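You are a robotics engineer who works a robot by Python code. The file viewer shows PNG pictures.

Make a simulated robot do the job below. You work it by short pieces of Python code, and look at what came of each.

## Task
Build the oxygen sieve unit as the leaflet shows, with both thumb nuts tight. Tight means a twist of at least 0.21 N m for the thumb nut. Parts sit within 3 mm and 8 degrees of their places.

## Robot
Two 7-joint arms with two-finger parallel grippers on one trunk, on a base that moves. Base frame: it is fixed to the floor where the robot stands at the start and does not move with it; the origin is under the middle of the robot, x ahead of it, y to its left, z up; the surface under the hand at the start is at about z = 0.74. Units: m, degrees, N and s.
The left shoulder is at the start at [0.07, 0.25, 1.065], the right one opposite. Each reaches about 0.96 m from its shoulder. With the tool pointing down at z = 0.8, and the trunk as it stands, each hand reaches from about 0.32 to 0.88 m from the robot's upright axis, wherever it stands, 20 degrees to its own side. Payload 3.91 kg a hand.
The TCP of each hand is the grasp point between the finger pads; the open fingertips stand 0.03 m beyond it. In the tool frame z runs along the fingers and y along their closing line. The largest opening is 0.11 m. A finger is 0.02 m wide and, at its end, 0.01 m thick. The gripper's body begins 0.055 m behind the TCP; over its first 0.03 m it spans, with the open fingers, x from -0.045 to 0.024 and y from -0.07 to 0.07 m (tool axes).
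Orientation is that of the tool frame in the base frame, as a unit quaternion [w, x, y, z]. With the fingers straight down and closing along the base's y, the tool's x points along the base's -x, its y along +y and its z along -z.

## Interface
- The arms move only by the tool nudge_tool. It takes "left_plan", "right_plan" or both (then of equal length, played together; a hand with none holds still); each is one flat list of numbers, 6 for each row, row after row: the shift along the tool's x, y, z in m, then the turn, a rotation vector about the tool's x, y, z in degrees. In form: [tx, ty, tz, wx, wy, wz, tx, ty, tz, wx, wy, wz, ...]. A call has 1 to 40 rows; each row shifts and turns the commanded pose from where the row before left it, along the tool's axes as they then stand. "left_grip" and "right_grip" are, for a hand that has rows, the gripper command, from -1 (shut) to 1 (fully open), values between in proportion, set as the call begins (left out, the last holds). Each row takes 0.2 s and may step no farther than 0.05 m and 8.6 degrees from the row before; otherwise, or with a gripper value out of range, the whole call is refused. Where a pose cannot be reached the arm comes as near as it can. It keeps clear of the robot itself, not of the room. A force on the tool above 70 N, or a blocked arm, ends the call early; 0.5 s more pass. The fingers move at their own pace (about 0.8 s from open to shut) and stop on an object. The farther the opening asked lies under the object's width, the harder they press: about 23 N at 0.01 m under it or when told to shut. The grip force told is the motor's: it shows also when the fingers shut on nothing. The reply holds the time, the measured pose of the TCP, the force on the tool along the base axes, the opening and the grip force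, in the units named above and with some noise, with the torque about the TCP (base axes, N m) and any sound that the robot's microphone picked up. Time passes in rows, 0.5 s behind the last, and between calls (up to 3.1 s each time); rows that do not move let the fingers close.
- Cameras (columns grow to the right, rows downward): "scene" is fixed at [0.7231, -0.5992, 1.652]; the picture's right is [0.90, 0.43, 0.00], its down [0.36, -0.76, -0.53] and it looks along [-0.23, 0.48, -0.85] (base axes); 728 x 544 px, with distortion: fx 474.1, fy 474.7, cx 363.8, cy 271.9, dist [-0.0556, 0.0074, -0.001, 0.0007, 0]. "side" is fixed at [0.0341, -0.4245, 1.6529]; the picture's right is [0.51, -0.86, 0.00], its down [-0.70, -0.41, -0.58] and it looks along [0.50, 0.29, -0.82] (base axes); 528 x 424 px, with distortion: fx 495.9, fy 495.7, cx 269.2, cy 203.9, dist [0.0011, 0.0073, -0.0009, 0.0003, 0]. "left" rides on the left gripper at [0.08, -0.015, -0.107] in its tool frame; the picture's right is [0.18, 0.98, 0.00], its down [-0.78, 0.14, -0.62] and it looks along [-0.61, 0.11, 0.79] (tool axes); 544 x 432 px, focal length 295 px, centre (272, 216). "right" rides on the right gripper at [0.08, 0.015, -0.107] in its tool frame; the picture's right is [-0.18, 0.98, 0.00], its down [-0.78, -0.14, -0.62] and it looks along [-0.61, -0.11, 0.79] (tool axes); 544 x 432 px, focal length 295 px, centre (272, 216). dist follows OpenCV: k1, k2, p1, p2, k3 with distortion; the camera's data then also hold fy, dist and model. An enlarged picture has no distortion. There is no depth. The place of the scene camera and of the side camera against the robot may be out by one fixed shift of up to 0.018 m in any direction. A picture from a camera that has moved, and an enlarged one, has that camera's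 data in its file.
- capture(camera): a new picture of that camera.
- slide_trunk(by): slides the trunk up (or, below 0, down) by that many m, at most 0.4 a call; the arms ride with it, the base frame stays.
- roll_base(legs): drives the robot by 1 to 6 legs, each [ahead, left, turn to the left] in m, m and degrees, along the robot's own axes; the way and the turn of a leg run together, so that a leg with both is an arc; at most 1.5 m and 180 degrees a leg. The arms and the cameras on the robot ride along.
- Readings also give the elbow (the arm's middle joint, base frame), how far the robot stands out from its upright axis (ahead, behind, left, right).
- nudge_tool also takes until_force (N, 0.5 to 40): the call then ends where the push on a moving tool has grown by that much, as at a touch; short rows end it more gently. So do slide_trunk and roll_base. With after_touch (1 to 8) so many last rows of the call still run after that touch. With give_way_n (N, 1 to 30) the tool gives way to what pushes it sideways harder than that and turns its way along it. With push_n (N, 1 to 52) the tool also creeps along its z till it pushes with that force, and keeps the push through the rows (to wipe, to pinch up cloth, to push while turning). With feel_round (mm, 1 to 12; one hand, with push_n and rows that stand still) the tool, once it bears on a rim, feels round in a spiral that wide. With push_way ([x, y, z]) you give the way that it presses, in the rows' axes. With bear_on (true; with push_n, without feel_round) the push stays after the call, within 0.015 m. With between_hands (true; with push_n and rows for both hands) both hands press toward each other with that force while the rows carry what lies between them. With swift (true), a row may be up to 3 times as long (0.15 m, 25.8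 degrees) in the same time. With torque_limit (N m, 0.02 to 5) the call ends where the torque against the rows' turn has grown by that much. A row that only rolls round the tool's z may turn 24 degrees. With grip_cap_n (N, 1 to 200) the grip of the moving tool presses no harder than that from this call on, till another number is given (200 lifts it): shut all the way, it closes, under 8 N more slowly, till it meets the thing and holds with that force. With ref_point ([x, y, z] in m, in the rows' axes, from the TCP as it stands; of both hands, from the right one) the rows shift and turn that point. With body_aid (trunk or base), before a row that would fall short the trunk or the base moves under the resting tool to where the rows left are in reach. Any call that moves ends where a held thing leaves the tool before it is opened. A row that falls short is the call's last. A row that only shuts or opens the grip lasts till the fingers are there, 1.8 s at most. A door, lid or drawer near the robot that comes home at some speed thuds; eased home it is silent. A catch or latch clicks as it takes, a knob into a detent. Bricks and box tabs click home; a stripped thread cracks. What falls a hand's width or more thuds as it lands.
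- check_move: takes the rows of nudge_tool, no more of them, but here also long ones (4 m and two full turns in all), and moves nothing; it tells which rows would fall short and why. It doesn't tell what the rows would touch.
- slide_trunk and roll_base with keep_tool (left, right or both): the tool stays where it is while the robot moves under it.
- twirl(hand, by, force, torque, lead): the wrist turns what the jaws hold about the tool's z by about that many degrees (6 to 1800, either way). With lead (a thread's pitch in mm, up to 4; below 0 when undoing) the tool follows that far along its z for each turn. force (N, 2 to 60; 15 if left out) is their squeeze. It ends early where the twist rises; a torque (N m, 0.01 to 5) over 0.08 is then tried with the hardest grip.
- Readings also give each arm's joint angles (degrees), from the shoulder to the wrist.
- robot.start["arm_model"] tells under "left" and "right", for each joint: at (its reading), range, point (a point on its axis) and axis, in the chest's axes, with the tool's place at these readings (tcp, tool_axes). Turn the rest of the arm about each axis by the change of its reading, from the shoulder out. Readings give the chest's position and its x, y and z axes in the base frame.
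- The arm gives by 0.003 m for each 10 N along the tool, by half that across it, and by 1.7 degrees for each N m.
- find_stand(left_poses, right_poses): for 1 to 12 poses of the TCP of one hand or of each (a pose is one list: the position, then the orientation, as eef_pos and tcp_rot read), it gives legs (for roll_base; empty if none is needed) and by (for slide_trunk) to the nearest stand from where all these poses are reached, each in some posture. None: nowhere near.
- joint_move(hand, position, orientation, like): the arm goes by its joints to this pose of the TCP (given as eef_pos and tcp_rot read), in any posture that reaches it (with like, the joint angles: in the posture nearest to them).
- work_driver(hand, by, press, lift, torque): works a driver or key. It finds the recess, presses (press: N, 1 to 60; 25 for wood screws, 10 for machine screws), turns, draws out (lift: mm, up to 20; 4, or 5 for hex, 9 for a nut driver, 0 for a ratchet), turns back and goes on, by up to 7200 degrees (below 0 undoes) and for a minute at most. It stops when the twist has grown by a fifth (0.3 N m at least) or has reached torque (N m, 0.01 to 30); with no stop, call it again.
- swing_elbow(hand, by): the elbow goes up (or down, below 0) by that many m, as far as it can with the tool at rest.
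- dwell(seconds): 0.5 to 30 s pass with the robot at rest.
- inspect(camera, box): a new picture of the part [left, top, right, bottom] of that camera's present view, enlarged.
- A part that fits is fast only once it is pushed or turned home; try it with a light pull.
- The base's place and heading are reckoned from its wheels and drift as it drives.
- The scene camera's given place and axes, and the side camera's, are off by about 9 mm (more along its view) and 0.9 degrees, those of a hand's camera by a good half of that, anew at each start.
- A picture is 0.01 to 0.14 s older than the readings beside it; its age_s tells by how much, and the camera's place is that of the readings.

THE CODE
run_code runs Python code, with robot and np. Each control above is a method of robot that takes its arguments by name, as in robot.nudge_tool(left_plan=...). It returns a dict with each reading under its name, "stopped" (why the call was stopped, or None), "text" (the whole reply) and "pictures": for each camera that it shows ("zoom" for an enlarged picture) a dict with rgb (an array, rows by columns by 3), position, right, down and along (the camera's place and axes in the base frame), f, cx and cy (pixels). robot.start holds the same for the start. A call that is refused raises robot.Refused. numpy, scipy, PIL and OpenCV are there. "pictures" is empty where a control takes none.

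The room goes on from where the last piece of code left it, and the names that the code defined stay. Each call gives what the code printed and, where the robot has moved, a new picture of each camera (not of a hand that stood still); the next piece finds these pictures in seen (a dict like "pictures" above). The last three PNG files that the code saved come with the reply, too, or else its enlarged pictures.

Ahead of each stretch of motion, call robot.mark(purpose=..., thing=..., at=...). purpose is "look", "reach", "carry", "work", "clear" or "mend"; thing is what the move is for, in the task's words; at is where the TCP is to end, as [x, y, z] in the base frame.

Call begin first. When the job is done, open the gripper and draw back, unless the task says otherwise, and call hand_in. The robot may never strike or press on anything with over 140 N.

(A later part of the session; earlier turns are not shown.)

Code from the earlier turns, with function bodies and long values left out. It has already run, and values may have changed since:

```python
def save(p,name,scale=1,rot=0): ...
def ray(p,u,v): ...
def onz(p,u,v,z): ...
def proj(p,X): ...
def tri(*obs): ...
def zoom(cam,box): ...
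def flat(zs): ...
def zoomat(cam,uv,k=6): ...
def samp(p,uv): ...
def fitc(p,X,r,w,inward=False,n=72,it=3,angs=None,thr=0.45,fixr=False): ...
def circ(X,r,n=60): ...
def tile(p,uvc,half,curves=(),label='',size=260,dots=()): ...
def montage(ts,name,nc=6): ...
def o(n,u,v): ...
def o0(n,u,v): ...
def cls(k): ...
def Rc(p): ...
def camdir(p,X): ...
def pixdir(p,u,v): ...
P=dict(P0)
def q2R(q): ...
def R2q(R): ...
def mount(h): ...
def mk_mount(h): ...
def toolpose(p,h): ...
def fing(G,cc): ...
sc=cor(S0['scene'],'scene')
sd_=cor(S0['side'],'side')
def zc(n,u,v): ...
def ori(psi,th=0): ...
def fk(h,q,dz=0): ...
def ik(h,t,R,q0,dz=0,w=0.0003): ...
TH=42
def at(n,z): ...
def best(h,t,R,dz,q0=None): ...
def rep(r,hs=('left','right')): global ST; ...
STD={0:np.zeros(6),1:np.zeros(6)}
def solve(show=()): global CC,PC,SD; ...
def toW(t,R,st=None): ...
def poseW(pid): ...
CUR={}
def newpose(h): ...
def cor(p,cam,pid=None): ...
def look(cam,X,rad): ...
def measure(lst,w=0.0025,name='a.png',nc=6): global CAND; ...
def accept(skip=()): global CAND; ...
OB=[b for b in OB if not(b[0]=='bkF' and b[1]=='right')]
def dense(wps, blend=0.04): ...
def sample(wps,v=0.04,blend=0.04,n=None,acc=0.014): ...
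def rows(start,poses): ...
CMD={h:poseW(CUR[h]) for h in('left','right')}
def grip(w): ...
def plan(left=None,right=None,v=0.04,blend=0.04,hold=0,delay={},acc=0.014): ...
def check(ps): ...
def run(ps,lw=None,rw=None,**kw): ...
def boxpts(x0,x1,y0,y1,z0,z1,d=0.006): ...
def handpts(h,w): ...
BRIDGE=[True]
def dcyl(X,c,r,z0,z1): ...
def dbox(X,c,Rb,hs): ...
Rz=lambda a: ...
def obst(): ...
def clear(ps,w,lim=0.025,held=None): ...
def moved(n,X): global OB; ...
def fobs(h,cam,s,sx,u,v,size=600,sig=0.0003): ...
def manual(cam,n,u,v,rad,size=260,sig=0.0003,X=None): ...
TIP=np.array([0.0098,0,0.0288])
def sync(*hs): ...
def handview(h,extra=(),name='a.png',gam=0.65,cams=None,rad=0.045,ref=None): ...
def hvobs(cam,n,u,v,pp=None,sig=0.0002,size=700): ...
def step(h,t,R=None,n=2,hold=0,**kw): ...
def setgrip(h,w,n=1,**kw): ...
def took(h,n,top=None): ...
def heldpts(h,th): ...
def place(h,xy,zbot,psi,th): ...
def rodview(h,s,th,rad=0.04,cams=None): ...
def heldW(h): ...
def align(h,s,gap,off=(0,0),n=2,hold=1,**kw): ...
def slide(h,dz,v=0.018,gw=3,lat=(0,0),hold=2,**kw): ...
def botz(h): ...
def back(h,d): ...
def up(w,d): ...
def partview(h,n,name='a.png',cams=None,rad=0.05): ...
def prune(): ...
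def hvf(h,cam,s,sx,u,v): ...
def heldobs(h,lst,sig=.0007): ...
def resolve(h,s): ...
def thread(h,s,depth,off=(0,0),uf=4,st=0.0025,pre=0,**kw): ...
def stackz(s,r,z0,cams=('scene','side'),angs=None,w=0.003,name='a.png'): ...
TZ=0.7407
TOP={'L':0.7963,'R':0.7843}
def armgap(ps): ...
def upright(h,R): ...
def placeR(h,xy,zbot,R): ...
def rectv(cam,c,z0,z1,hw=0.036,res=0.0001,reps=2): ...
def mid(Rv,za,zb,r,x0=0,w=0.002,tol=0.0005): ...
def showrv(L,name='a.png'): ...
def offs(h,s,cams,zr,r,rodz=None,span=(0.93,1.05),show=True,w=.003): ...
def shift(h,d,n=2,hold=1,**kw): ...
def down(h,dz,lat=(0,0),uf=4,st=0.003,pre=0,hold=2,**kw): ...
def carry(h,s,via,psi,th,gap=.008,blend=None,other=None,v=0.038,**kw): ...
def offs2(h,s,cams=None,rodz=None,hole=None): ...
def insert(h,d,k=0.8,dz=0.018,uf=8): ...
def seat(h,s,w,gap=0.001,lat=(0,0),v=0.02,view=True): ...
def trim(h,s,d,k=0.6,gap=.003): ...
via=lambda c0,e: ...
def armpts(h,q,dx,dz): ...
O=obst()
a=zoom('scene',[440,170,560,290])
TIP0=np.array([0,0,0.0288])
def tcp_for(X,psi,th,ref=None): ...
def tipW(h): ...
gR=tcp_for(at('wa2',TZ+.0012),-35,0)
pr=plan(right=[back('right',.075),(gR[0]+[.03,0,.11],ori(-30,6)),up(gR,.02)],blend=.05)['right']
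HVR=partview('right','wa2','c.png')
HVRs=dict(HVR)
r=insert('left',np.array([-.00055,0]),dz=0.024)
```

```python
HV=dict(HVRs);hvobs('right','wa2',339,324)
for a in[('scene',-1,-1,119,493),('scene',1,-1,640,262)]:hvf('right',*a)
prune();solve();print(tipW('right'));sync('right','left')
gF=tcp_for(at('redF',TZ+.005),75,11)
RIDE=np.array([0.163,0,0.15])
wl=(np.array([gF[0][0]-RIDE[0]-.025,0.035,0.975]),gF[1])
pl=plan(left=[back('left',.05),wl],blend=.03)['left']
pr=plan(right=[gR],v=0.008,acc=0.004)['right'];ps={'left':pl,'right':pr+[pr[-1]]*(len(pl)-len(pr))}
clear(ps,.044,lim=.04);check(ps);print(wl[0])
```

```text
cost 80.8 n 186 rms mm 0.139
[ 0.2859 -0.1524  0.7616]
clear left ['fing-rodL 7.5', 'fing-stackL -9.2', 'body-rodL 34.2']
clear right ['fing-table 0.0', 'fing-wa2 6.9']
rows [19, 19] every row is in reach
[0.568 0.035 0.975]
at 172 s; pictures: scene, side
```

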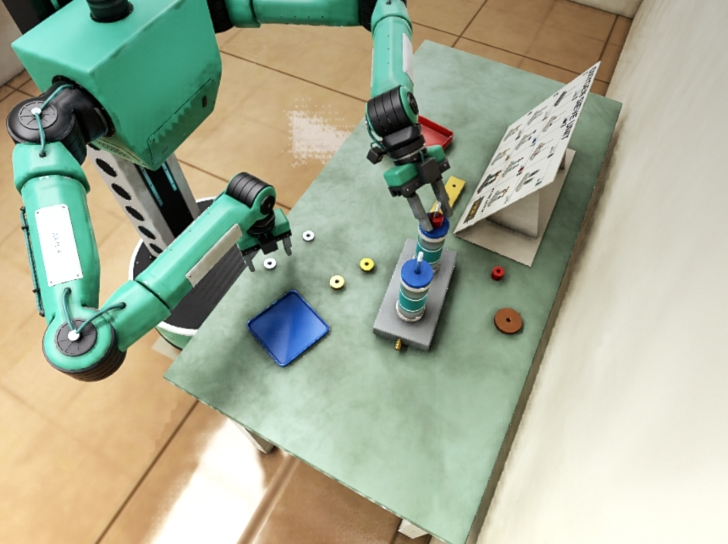

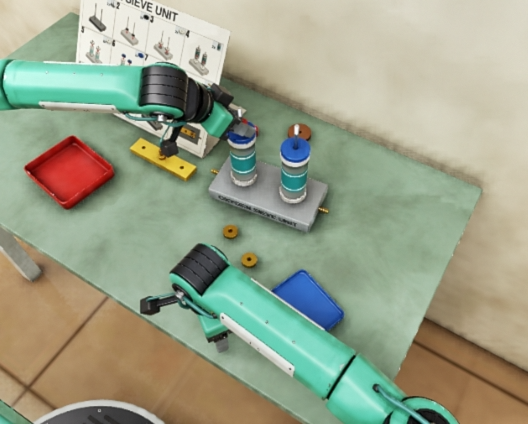

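```python
_obst=obst
def obst():
    O=_obst()
    for s in'LR':
        O['stack'+s]=lambda X,s=s:np.minimum(dcyl(X,P['rod%stop'%s],.03,TZ,.9301),dcyl(X,P['rod%stop'%s],.0142,TZ,TOP[s]))
    if not BRIDGE[0] and BR_ON[0]:
        m=(P['rodLtop']+P['rodRtop'])/2
        O['bridge']=lambda X:np.minimum(dbox(X,np.array([m[0],m[1],.9585]),Rz(5.8),np.array([.02,.085,.007])),np.minimum(dcyl(X,m,.011,.96,.975),dcyl(X,m,.005,.96,1.0)))
    return O
BR_ON=[False]
clear({'left':pl},.044,lim=.04)
robot.mark(purpose='reach',thing='washer (right hand), far red spacer (left hand)',at=gR[0].tolist())
r=run(ps,rw=0.046);print(tipW('right'))
HVR=partview('right','wa2','c.png',rad=.035)
```

```text
clear left ['fing-rodL 7.5', 'fing-stackL 2.5', 'body-rodL 34.2']
t 175.6 stopped: None
  left [0.5681, 0.0318, 0.9756] F [0.1, 0.5, 0.2] T [0.01, 0.03, 0.0] w 0.0433 gf 0.2 q [97.5, 8.0, -86.6, 61.5, -94.5, 104.4, -52.6] elb [0.3248, 0.282, 1.1172]
  right [0.2801, -0.1542, 0.7703] F [-0.3, 0.4, 4.0] T [-0.09, 0.02, 0.02] w 0.0457 gf 0.1 q [71.8, 44.5, -87.4, 127.4, -106.7, 89.7, -62.9] elb [0.2067, -0.5178, 0.97]
  ["left joints allow a turn about the tool's z of: [110.0, -220.0]", "right joints allow a turn about the tool's z of: [240.0, -110.0]"] chest [-0.1397, -0.0012, 1.0614] base [-0.1427, 0.0001, -0.6]
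   left meas-cmd mm [ 0.4 -2.7  1.1] deg [ 0.2   0.18 -0.19]
   right meas-cmd mm [-2.1 -1.2 -0.7] deg [0.06 0.02 0.26]
[ 0.2813 -0.1546  0.7412]
at 176 s; pictures: scene, right, left, side, c.png
```

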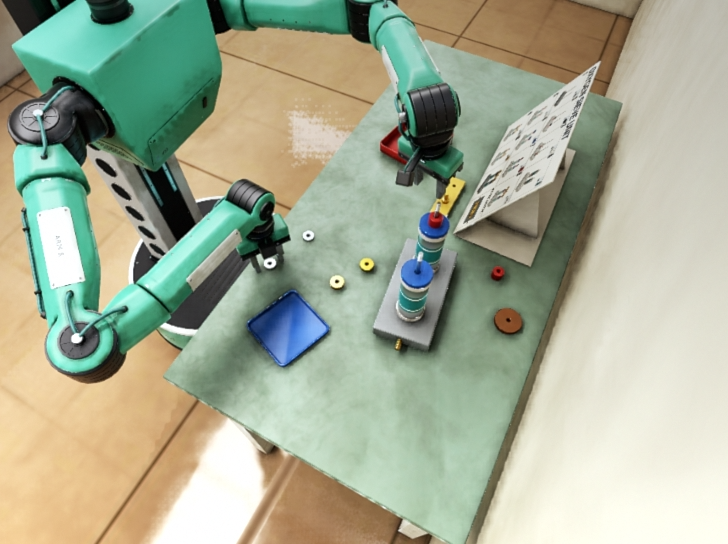

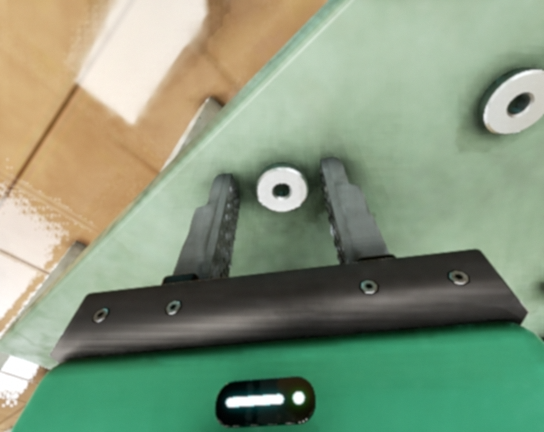

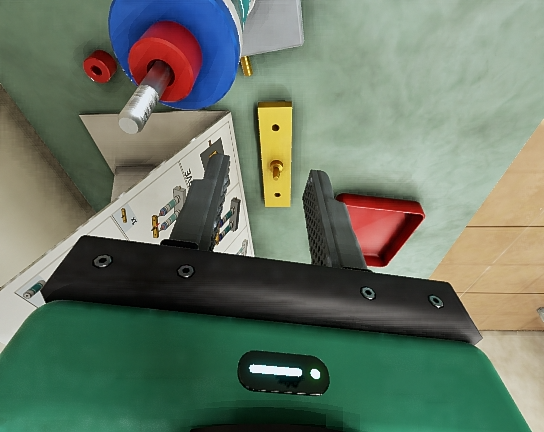

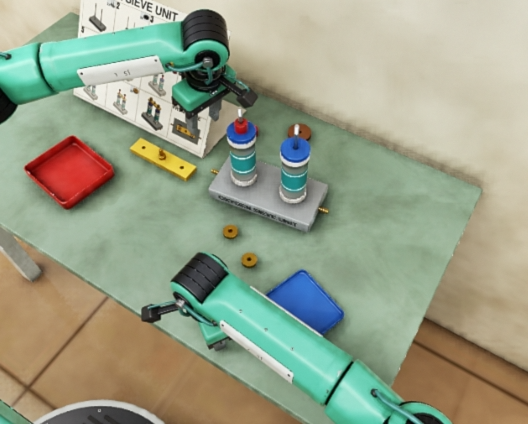

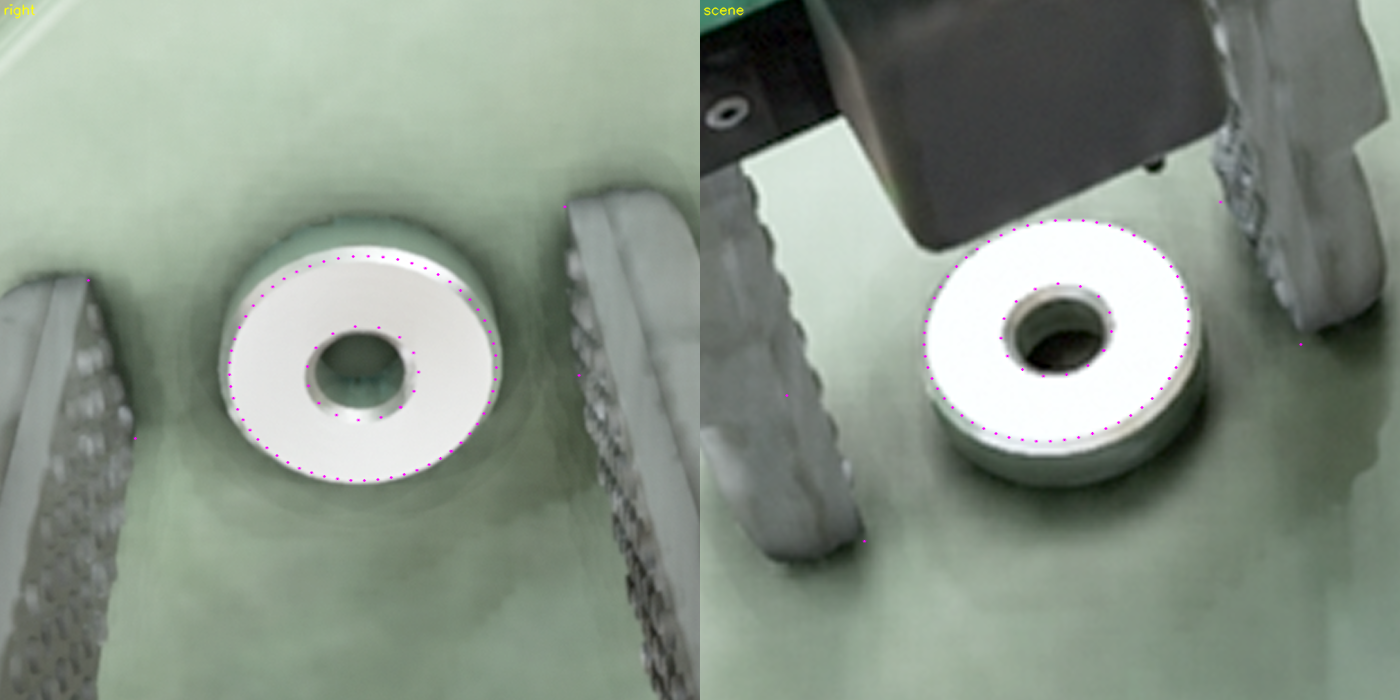

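```python
sync('right')
r=step('right',CMD['right'][0]+[.0014,.0006,.0014],n=1,rw=0.0);print(tipW('right'))
HVR=partview('right','wa2','c.png',rad=.035)
newpose('left')
measure([('left','brH1'),('left','brH2'),('left','redF'),('scene','redF')],nc=4)
p=look('left',P['rodLtop'],0.02);Xc,rr,e,_=fitc(p,P['rodLtop'],0.003,0.0015);print((Xc-P['rodLtop'])*1e3,rr,e)
montage([tile(p,proj(p,P['rodLtop'])[0],100,[circ(Xc,rr,20)],size=400)],'b.png',1)
```

```text
t 176.4 stopped: None
  right [0.2827, -0.1544, 0.77] F [-0.1, 0.4, -0.1] T [-0.03, 0.0, -0.02] w 0.026 gf 23.0 q [71.9, 44.3, -87.4, 127.3, -106.8, 90.0, -62.8] elb [0.2104, -0.5171, 0.969]
  ["right joints allow a turn about the tool's z of: [240.0, -110.0]"] chest [-0.1394, -0.0012, 1.0613] base [-0.1427, 0.0001, -0.6]
   right meas-cmd mm [ 0.7  0.8 -0.5] deg [-0.29 -0.22 -0.06]
[ 0.2835 -0.1533  0.7421]
0 left brH1 d [ 0.76 -0.19] rh 4.88 0.07 ro 10.00 0.00 o-h [0. 0.]
1 left brH2 d [ 0.68 -0.29] rh 4.90 0.05 ro 10.00 0.00 o-h [0. 0.]
2 left redF d [ 0.32 -0.48] rh 4.77 0.14 ro 12.93 0.05 o-h [0.13 0.01]
3 scene redF d [-0.08 -0.03] rh 4.69 0.11 ro 12.72 0.16 o-h [-0.05 -0.13]
[ 0.5323 -0.6993  0.    ] 0.0029771009144993654 1.4470594668755145e-05
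at 176 s; pictures: scene, right, side, c.png, a.png, b.png
```

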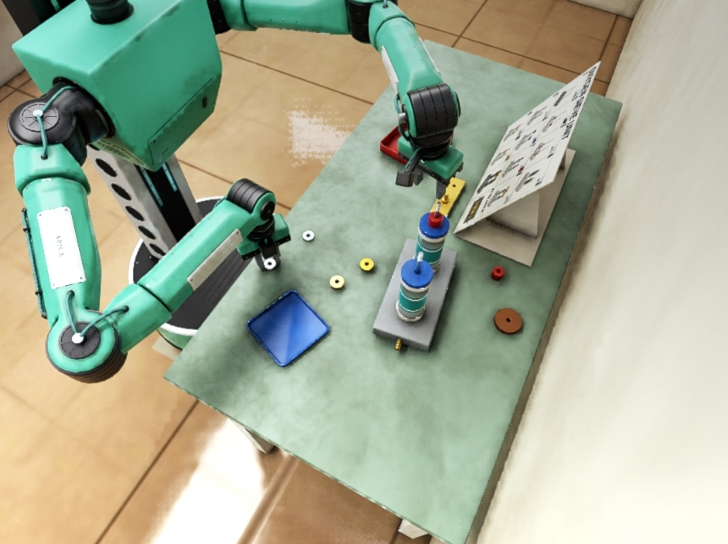

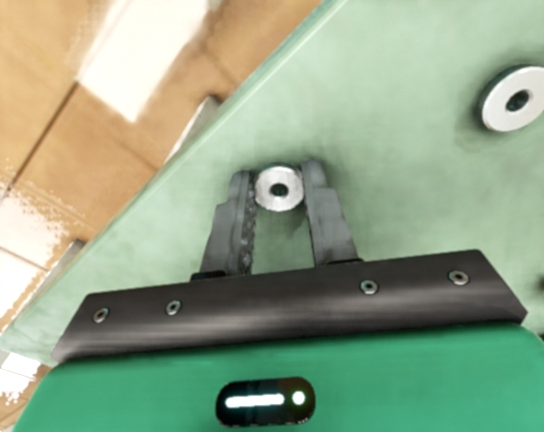

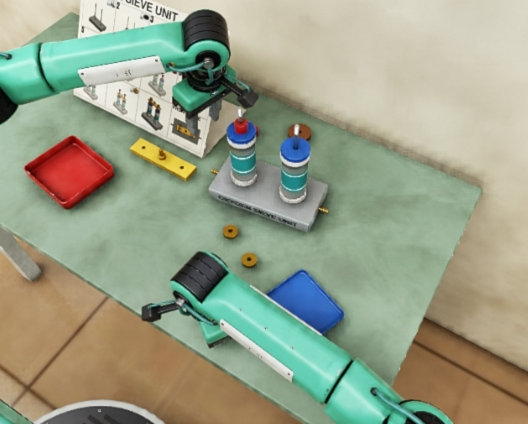

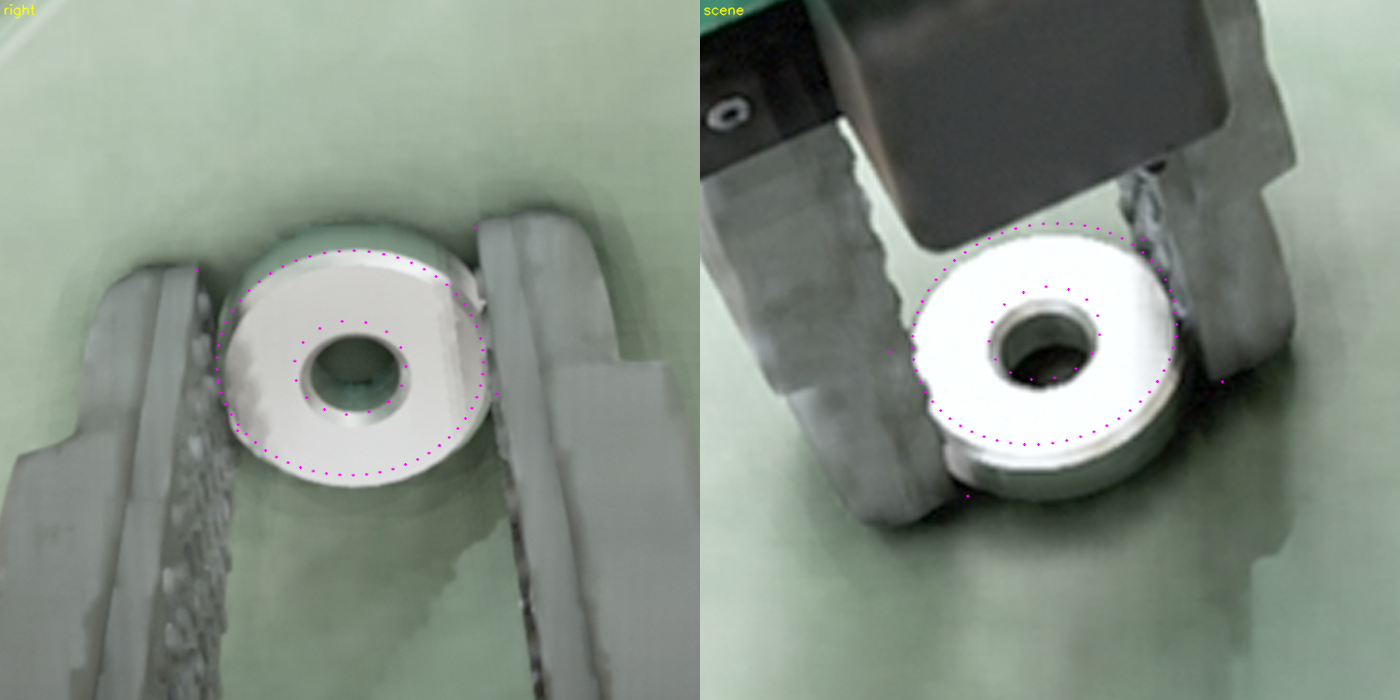

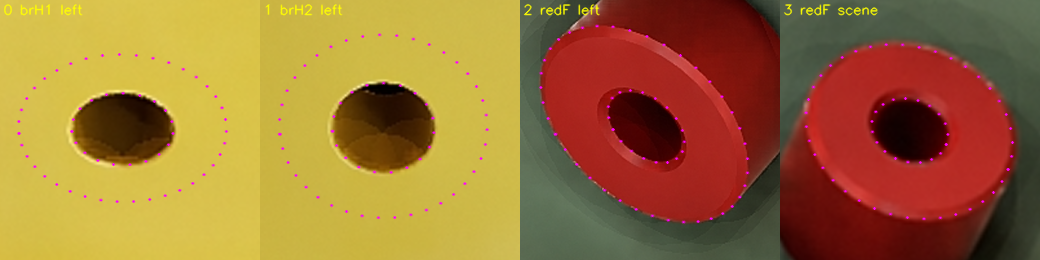

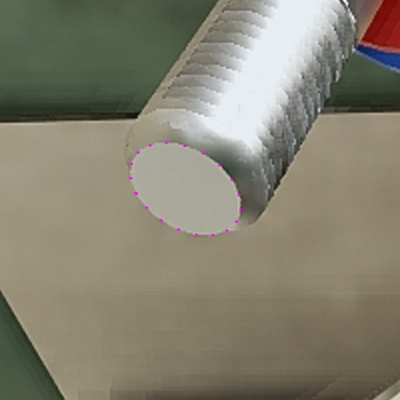

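```python
accept(skip=(3,));OB.append(('rodLtop','left',CUR['left'],None,camdir(p,Xc),0.0002/0.1))
q,uv,half=HVR['right'];a=uv+(np.array([355,380])-350)*half/350;Xw=onz(q,*a,P['wa2'][2]);print(Xw)
took('right','wa2',Xw)
prune();solve(['redF','brH1','brH2','rodLtop','rodRtop'])
sync('right');c0=CMD['right']
ps=plan(right=[up(c0,.04),(c0[0]+[0,-.18,.045],ori(-35,0))],blend=.04);clear(ps,.026,held=heldpts('right',0));check(ps)
robot.mark(purpose='carry',thing='washer',at=ps['right'][-1][0].tolist())
r=run(ps)
robot.mark(purpose='reach',thing='far red spacer',at=gF[0].tolist())
r=rep(robot.slide_trunk(by=0.15))
r=rep(robot.roll_base(legs=[[0.163,0,0]]))
```

```text
[ 0.2848 -0.154   0.7487]
held top in tool [-0.0015  0.      0.0222]
cost 82.0 n 190 rms mm 0.137
redF [0.7573 0.0434 0.762 ] [0.6 0.6 0.4]
brH1 [0.5813 0.244  0.7545] [0.6 0.6 0.5]
brH2 [0.5757 0.128  0.7545] [0.6 0.5 0.5]
rodLtop [ 0.607  -0.0252  0.9911] [0.5 0.5 0.4]
rodRtop [ 0.6187 -0.1407  0.9911] [0.5 0.5 0.4]
clear right ['fing-table 0.1', 'held-table 0.1']
rows [9] every row is in reach
t 178.6 stopped: None
  right [0.282, -0.3347, 0.8148] F [-0.3, 0.4, -0.3] T [-0.04, -0.04, 0.01] w 0.026 gf 22.5 q [73.1, 73.2, -81.8, 129.5, -99.0, 86.6, -89.0] elb [0.0539, -0.6283, 1.0328]
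  ["right joints allow a turn about the tool's z of: [260.0, -80.0]"] chest [-0.1385, -0.0028, 1.0687] base [-0.1427, 0.0001, -0.6]
   right meas-cmd mm [-1.9 -2.   0.5] deg [ 0.18  0.05 -0.24]
t 180.9 stopped: None
  left [0.5699, 0.0325, 1.1251] F [0.5, 0.2, 0.0] T [-0.01, 0.02, 0.0] w 0.0433 gf 0.1 q [96.9, 8.2, -86.1, 61.8, -95.2, 104.5, -52.6] elb [0.3243, 0.288, 1.2686]
  right [0.2801, -0.3344, 0.9647] F [0.3, -0.3, -0.1] T [0.04, 0.0, 0.0] w 0.026 gf 22.8 q [74.6, 73.2, -83.3, 129.6, -98.6, 86.4, -88.9] elb [0.0545, -0.6274, 1.1814]
  [] chest [-0.1382, -0.0028, 1.2141] base [-0.1427, 0.0001, -0.6]
t 182.9 stopped: None
  left [0.7386, 0.0317, 1.1244] F [0.2, -0.1, -0.7] T [0.02, -0.01, 0.0] w 0.0433 gf 0.1 q [96.9, 8.1, -86.1, 61.7, -95.2, 104.5, -52.6] elb [0.4959, 0.2832, 1.2673]
  right [0.4507, -0.3345, 0.9649] F [0.1, -0.4, 0.0] T [0.0, 0.04, 0.03] w 0.026 gf 23.2 q [74.7, 73.2, -83.2, 129.6, -98.6, 86.5, -88.8] elb [0.2233, -0.6286, 1.1816]
  [] chest [0.0319, -0.0026, 1.2151] base [0.0275, -0.0025, -0.2]
at 183 s; pictures: scene, right, left, side
```

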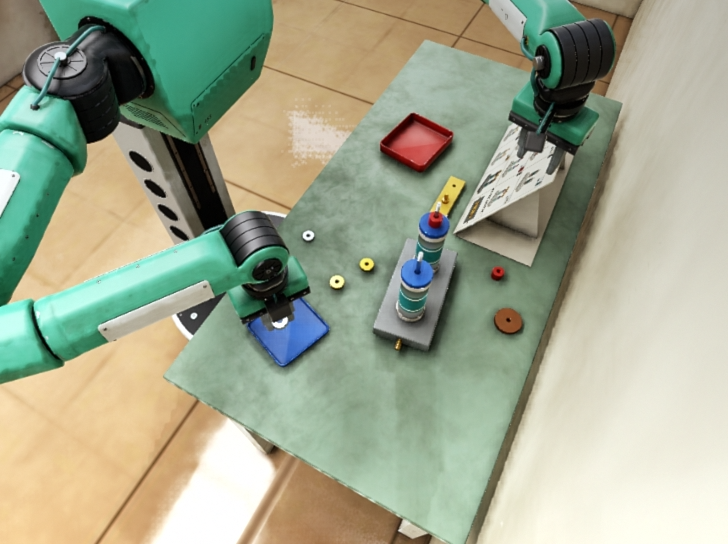

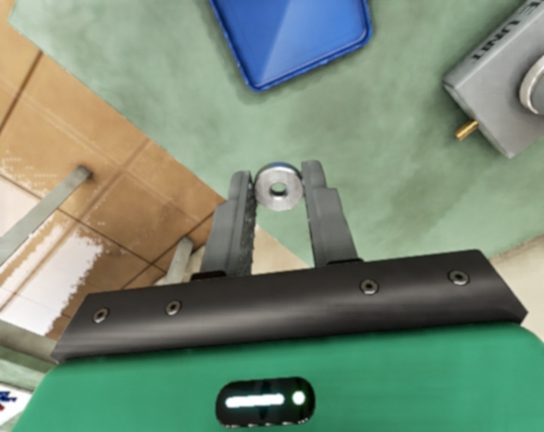

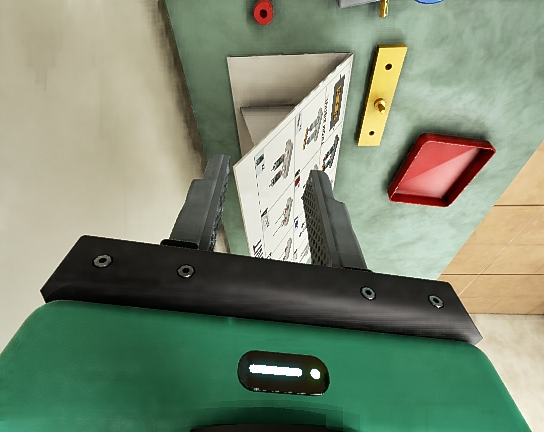

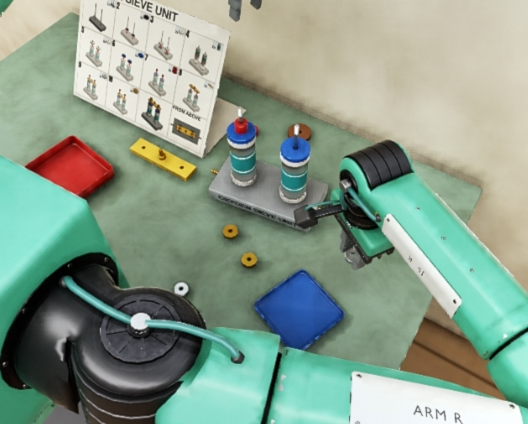

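```python
STAND=2;STD[2]=STD[1].copy()
newpose('left');newpose('right')
measure([('left','redF'),('left','brH1'),('left','brH2')],w=0.005,nc=3)
handview('right',[circ(heldW('right'),.0131),circ(heldW('right'),.0055,16)],name='b.png',cams=('right','scene'),rad=.03);HVR=dict(HV)
ts=[];LF={}
for nm,X,cams in(('TR',np.array([.7801,.1015,1.0038]),('left','scene','side')),('BR',np.array([.6307,.1106,.742]),('left','scene','side'))):
    for cam in cams:
        p=look(cam,X,.03);uv=proj(p,X)[0];half=p['f']*.02/np.dot(X-p['position'],p['along']);LF[nm,cam]=(p,uv,half)
        ts.append(tile(p,uv,half,[X[None]],nm+cam,size=400))
montage(ts,'c.png',3)
```

```text
0 left redF d [ 0.72 -1.22] rh 5.01 0.15 ro 11.99 0.04 o-h [0.48 0.46]
1 left brH1 d [ 0.86 -1.46] rh 4.90 0.08 ro 10.00 0.00 o-h [0. 0.]
2 left brH2 d [ 0.99 -1.33] rh 4.92 0.04 ro 10.00 0.00 o-h [0. 0.]
at 183 s; pictures: a.png, b.png, c.png
```

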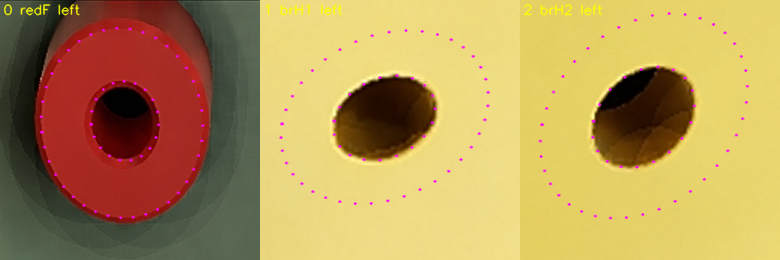

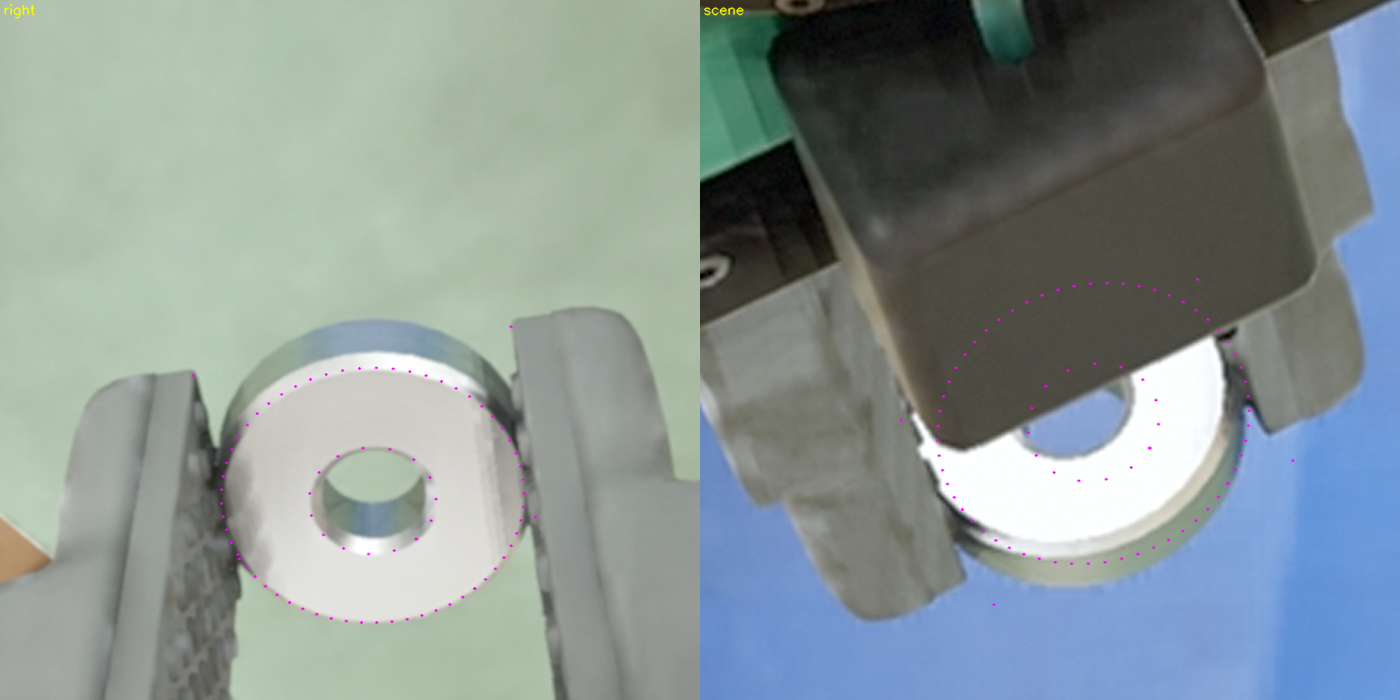

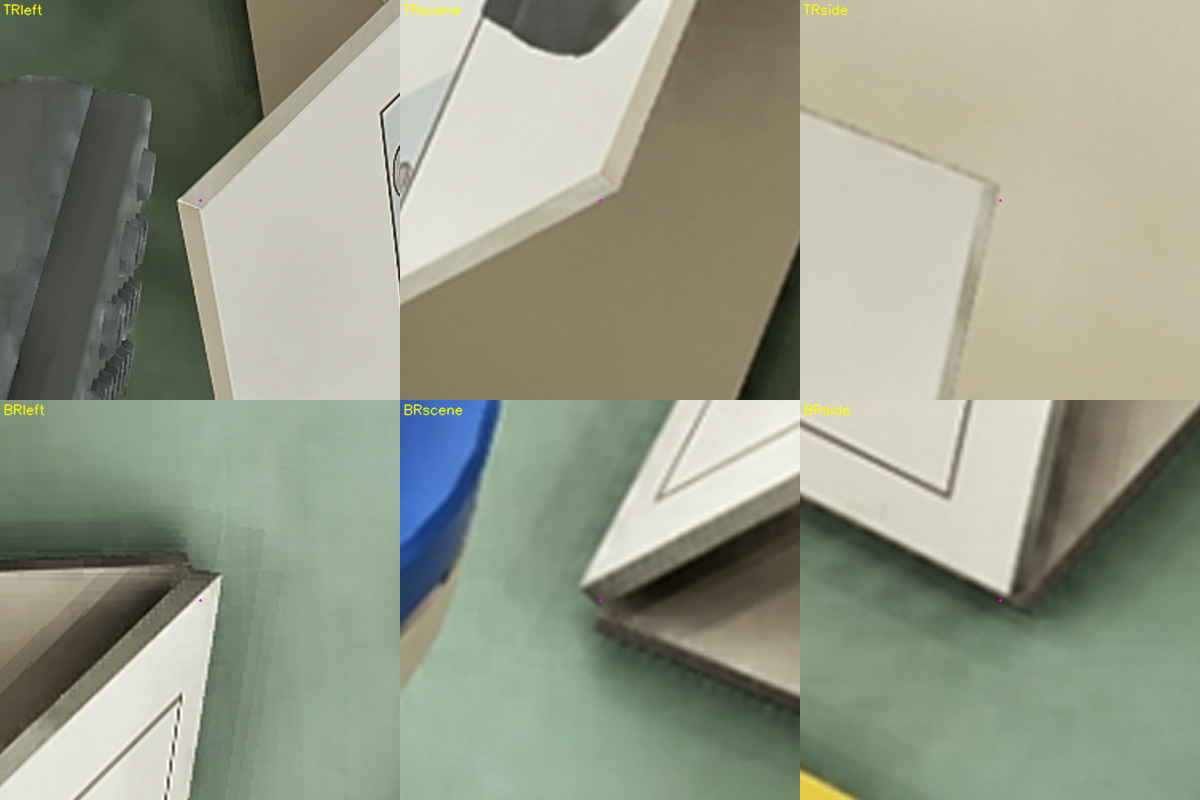

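```python
accept()
hvf('right','scene',-1,-1,265,579); hvf('right','scene',1,-1,570,434)
prune(); solve(['redF','brH1','brH2','rodLtop','rodRtop'])
print(STD)
sync('left','right')
print(CMD)
print({k:v for k,v in P.items()})
```

```text
cost 84.2 n 195 rms mm 0.137
redF [0.7571 0.0433 0.7621] [0.6 0.6 0.4]
brH1 [0.5813 0.244  0.7544] [0.6 0.6 0.5]
brH2 [0.5757 0.128  0.7544] [0.6 0.5 0.5]
rodLtop [ 0.607  -0.0252  0.991 ] [0.5 0.5 0.4]
rodRtop [ 0.6187 -0.1407  0.991 ] [0.5 0.5 0.4]
{0: array([0., 0., 0., 0., 0., 0.]), 1: array([-0.0001,  0.0008, -0.    , -0.    ,  0.    ,  0.0003]), 2: array([-0.002 ,  0.0032,  0.    , -0.    , -0.    , -0.0019])}
{'left': (array([0.7367, 0.0318, 1.1243]), array([[-0.2584, -0.965 ,  0.0453],
       [-0.9464,  0.2622,  0.1887],
       [-0.194 ,  0.0059, -0.981 ]])), 'right': (array([ 0.4485, -0.3335,  0.9636]), array([[-0.8163,  0.5777, -0.0021],
       [ 0.5777,  0.8163,  0.0019],
       [ 0.0028,  0.0004, -1.    ]]))}
{'canL': array([0.3182, 0.0605, 0.8506]), 'redL': array([0.3233, 0.1889, 0.7621]), 'whL': array([0.4024, 0.1641, 0.7517]), 'blL': array([0.415 , 0.0305, 0.7526]), 'wa1': array([ 0.3241, -0.0474,  0.7487]), 'nut1': array([ 0.4838, -0.0633,  0.7554]), 'nut2': array([ 0.4446, -0.1333,  0.7554]), 'rodLtop': array([ 0.607 , -0.0252,  0.991 ]), 'rodRtop': array([ 0.6187, -0.1407,  0.991 ]), 'rodLfoot': array([ 0.607 , -0.0252,  0.7772]), 'rodRfoot': array([ 0.6187, -0.1407,  0.7771]), 'brown': array([ 0.8131, -0.0573,  0.7517]), 'whT': array([ 0.4005, -0.2721,  0.7557]), 'whN': array([ 0.454 , -0.4182,  0.7517]), 'bkN': array([ 0.3115, -0.4115,  0.7478]), 'bkF': array([ 0.5479, -0.4276,  0.7479]), 'canR': array([ 0.664 , -0.3125,  0.8505]), 'blR': array([ 0.8038, -0.2717,  0.7525]), 'whF': array([ 0.7734, -0.3796,  0.7518]), 'wa2':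 array([ 0.2834, -0.1535,  0.7487]), 'redF': array([0.7571, 0.0433, 0.7621]), 'brH1': array([0.5813, 0.244 , 0.7544]), 'brH2': array([0.5757, 0.128 , 0.7544]), 'f+1-1': array([ 0.0097, -0.0559,  0.0294]), 'f-1-1': array([-0.0097, -0.056 ,  0.0294]), 'f+1+1': array([0.0097, 0.0559, 0.0294]), 'f-1+1': array([-0.0097,  0.0559,  0.0293]), 'bkF_old84': array([ 0.6098, -0.4037,  0.7479]), 'f+1-1w0.0662': array([ 0.0097, -0.034 ,  0.0294]), 'f-1-1w0.0662': array([-0.0097, -0.034 ,  0.0294]), 'f+1+1w0.0662': array([0.0097, 0.034 , 0.0294]), 'f-1+1w0.0662': array([-0.0097,  0.034 ,  0.0293]), 'HbkF': array([0.0058, 0.0001, 0.0238]), 'rodLthr': array([ 0.607 , -0.0252,  0.9697]), 'rodRthr': array([ 0.6187, -0.1406,  0.9698]), 'f-1+1w0.0455': array([-0.0097,  0.0236,  0.0293]), 'f+1+1w0.0655': array([0.0097, 0.0336, 0.0294]), 'f-1+1w0.0655': array([-0.0097,  0.0336,  0.0293]), 'f-1-1w0.0655': array([-0.0097, -0.0336,  0.0294]), 'f-1+1w0.0468': array([-0.0097,  0.0243,  0.0293]), 'f-1-1w0.0468': array([-0.0097, -0.0243,  0.0294]), 'f-1-1w0.0801': array([-0.0097, -0.041 ,  0.0294]), 'f-1+1w0.0801': array([-0.0097,  0.0409,  0.0293]), 'f+1+1w0.0801': array([0.0096, 0.041 , 0.0294]), 'HbkN': array([0.006 , 0.0001, 0.0252]), 'f-1-1w0.0797': array([-0.0097, -0.0408,  0.0294]), 'f-1+1w0.0797': array([-0.0097,  0.0407,  0.0293]), 'f+1+1w0.0797': array([0.0097, 0.0407, 0.0294]), 'f-1-1w0.0570': array([-0.0097, -0.0294,  0.0294]), 'f-1+1w0.0570': array([-0.0097,  0.0294,  0.0293]), 'HwhL': array([ 0.003 , -0.0001,  0.024 ]), 'f-1-1w0.0564': array([-0.0097, -0.0291,  0.0294]), 'f-1+1w0.0564': array([-0.0097,  0.0291,  0.0293]), 'HwhN': array([0.0042, 0.0004, 0.0219]), 'f-1-1w0.0526': array([-0.0097, -0.0272,  0.0294]), 'HcanL': array([-0.0216,  0.    , -0.0059]), 'HcanR': array([-0.0219,  0.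    , -0.0066]), 'f-1-1w0.0777': array([-0.0097, -0.0398,  0.0294]), 'f-1+1w0.0777': array([-0.0097,  0.0397,  0.0293]), 'f+1+1w0.0777': array([0.0097, 0.0397, 0.0294]), 'HwhT': array([0.0029, 0.0001, 0.0227]), 'f-1-1w0.0781': array([-0.0097, -0.04  ,  0.0294]), 'f-1+1w0.0781': array([-0.0097,  0.0399,  0.0293]), 'HwhF': array([0.0019, 0.    , 0.0223]), 'HblL': array([0.0046, 0.    , 0.0197]), 'f-1-1w0.0784': array([-0.0097, -0.0401,  0.0294]), 'f-1+1w0.0784': array([-0.0097,  0.0401,  0.0293]), 'f-1-1w0.0786': array([-0.0097, -0.0402,  0.0294]), 'f-1+1w0.0786': array([-0.0097,  0.0402,  0.0293]), 'f+1+1w0.0786': array([0.0097, 0.0402, 0.0294]), 'HblR': array([0.0017, 0.    , 0.0235]), 'HredL': array([-0.0014,  0.    ,  0.0149]), 'f-1-1w0.0779': array([-0.0097, -0.0399,  0.0294]), 'f-1+1w0.0779': array([-0.0097,  0.0398,  0.0293]), 'Hwa2': array([-0.0015,  0.    ,  0.0222]), 'f-1-1w0.0260': array([-0.0097, -0.0139,  0.0294]), 'f-1+1w0.0260': array([-0.0097,  0.0139,  0.0293])}
at 183 s; pictures: none, as the robot has not moved
```

```python
from PIL import Image
for c in ['scene','side','left']:
    p=robot.capture(camera=c)['pictures'][c]
    Image.fromarray(p['rgb']).save(c+'_now.png')
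gF=tcp_for(at('redF',TZ+.005),75,11)
print(gF, CMD['left'])
ps=plan(left=[up(gF,.03),gF],v=0.04,blend=0.02,hold=1)
clear(ps,0.043,lim=0.05);check(ps)
```

```text
(array([0.7557, 0.038 , 0.774 ]), array([[-0.2541, -0.9659,  0.0494],
       [-0.9482,  0.2588,  0.1843],
       [-0.1908,  0.    , -0.9816]])) (array([0.7367, 0.0318, 1.1243]), array([[-0.2584, -0.965 ,  0.0453],
       [-0.9464,  0.2622,  0.1887],
       [-0.194 ,  0.0059, -0.981 ]]))
clear left ['fing-table 1.9', 'fing-redF 8.0', 'fing-leaflet 45.3', 'body-stackL 47.0', 'body-leaflet 27.1']
rows [13] every row is in reach
at 183 s; pictures: scene, side, scene_now.png, side_now.png, left_now.png
```

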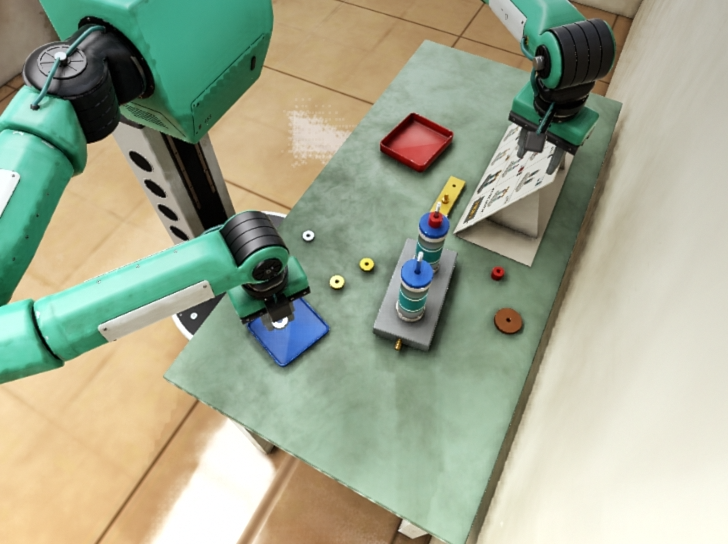

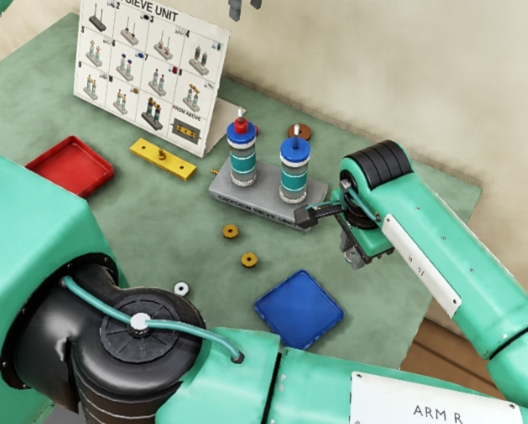

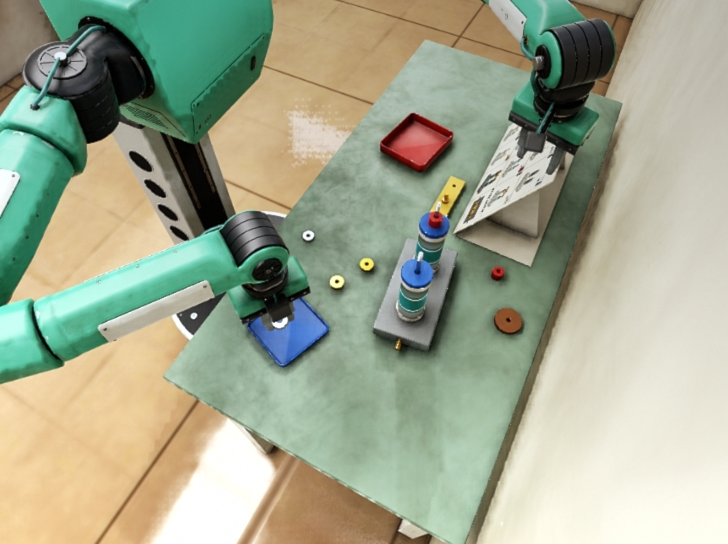

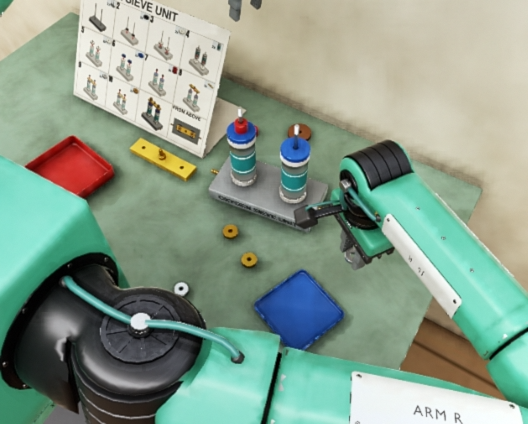

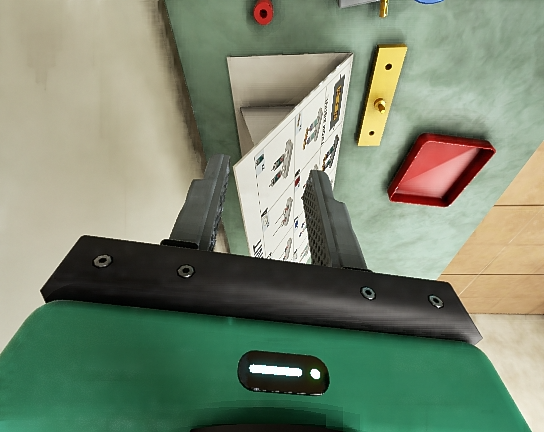

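```python
p=robot.inspect(camera='side',box=[70,50,235,165])['pictures']['zoom']
im=Image.fromarray(p['rgb']);print(im.size);im.resize((im.width*2,im.height*2),Image.LANCZOS).save('a.png')
p=robot.inspect(camera='side',box=[130,85,218,155])['pictures']['zoom']
im=Image.fromarray(p['rgb']);im.resize((im.width*2,im.height*2),Image.LANCZOS).save('b.png')
p=robot.inspect(camera='left',box=[315,35,455,150])['pictures']['zoom']
im=Image.fromarray(p['rgb']);im.resize((im.width*2,im.height*2),Image.LANCZOS).save('c.png')
```

```text
(528, 425)
at 183 s; pictures: a.png, b.png, c.png
```

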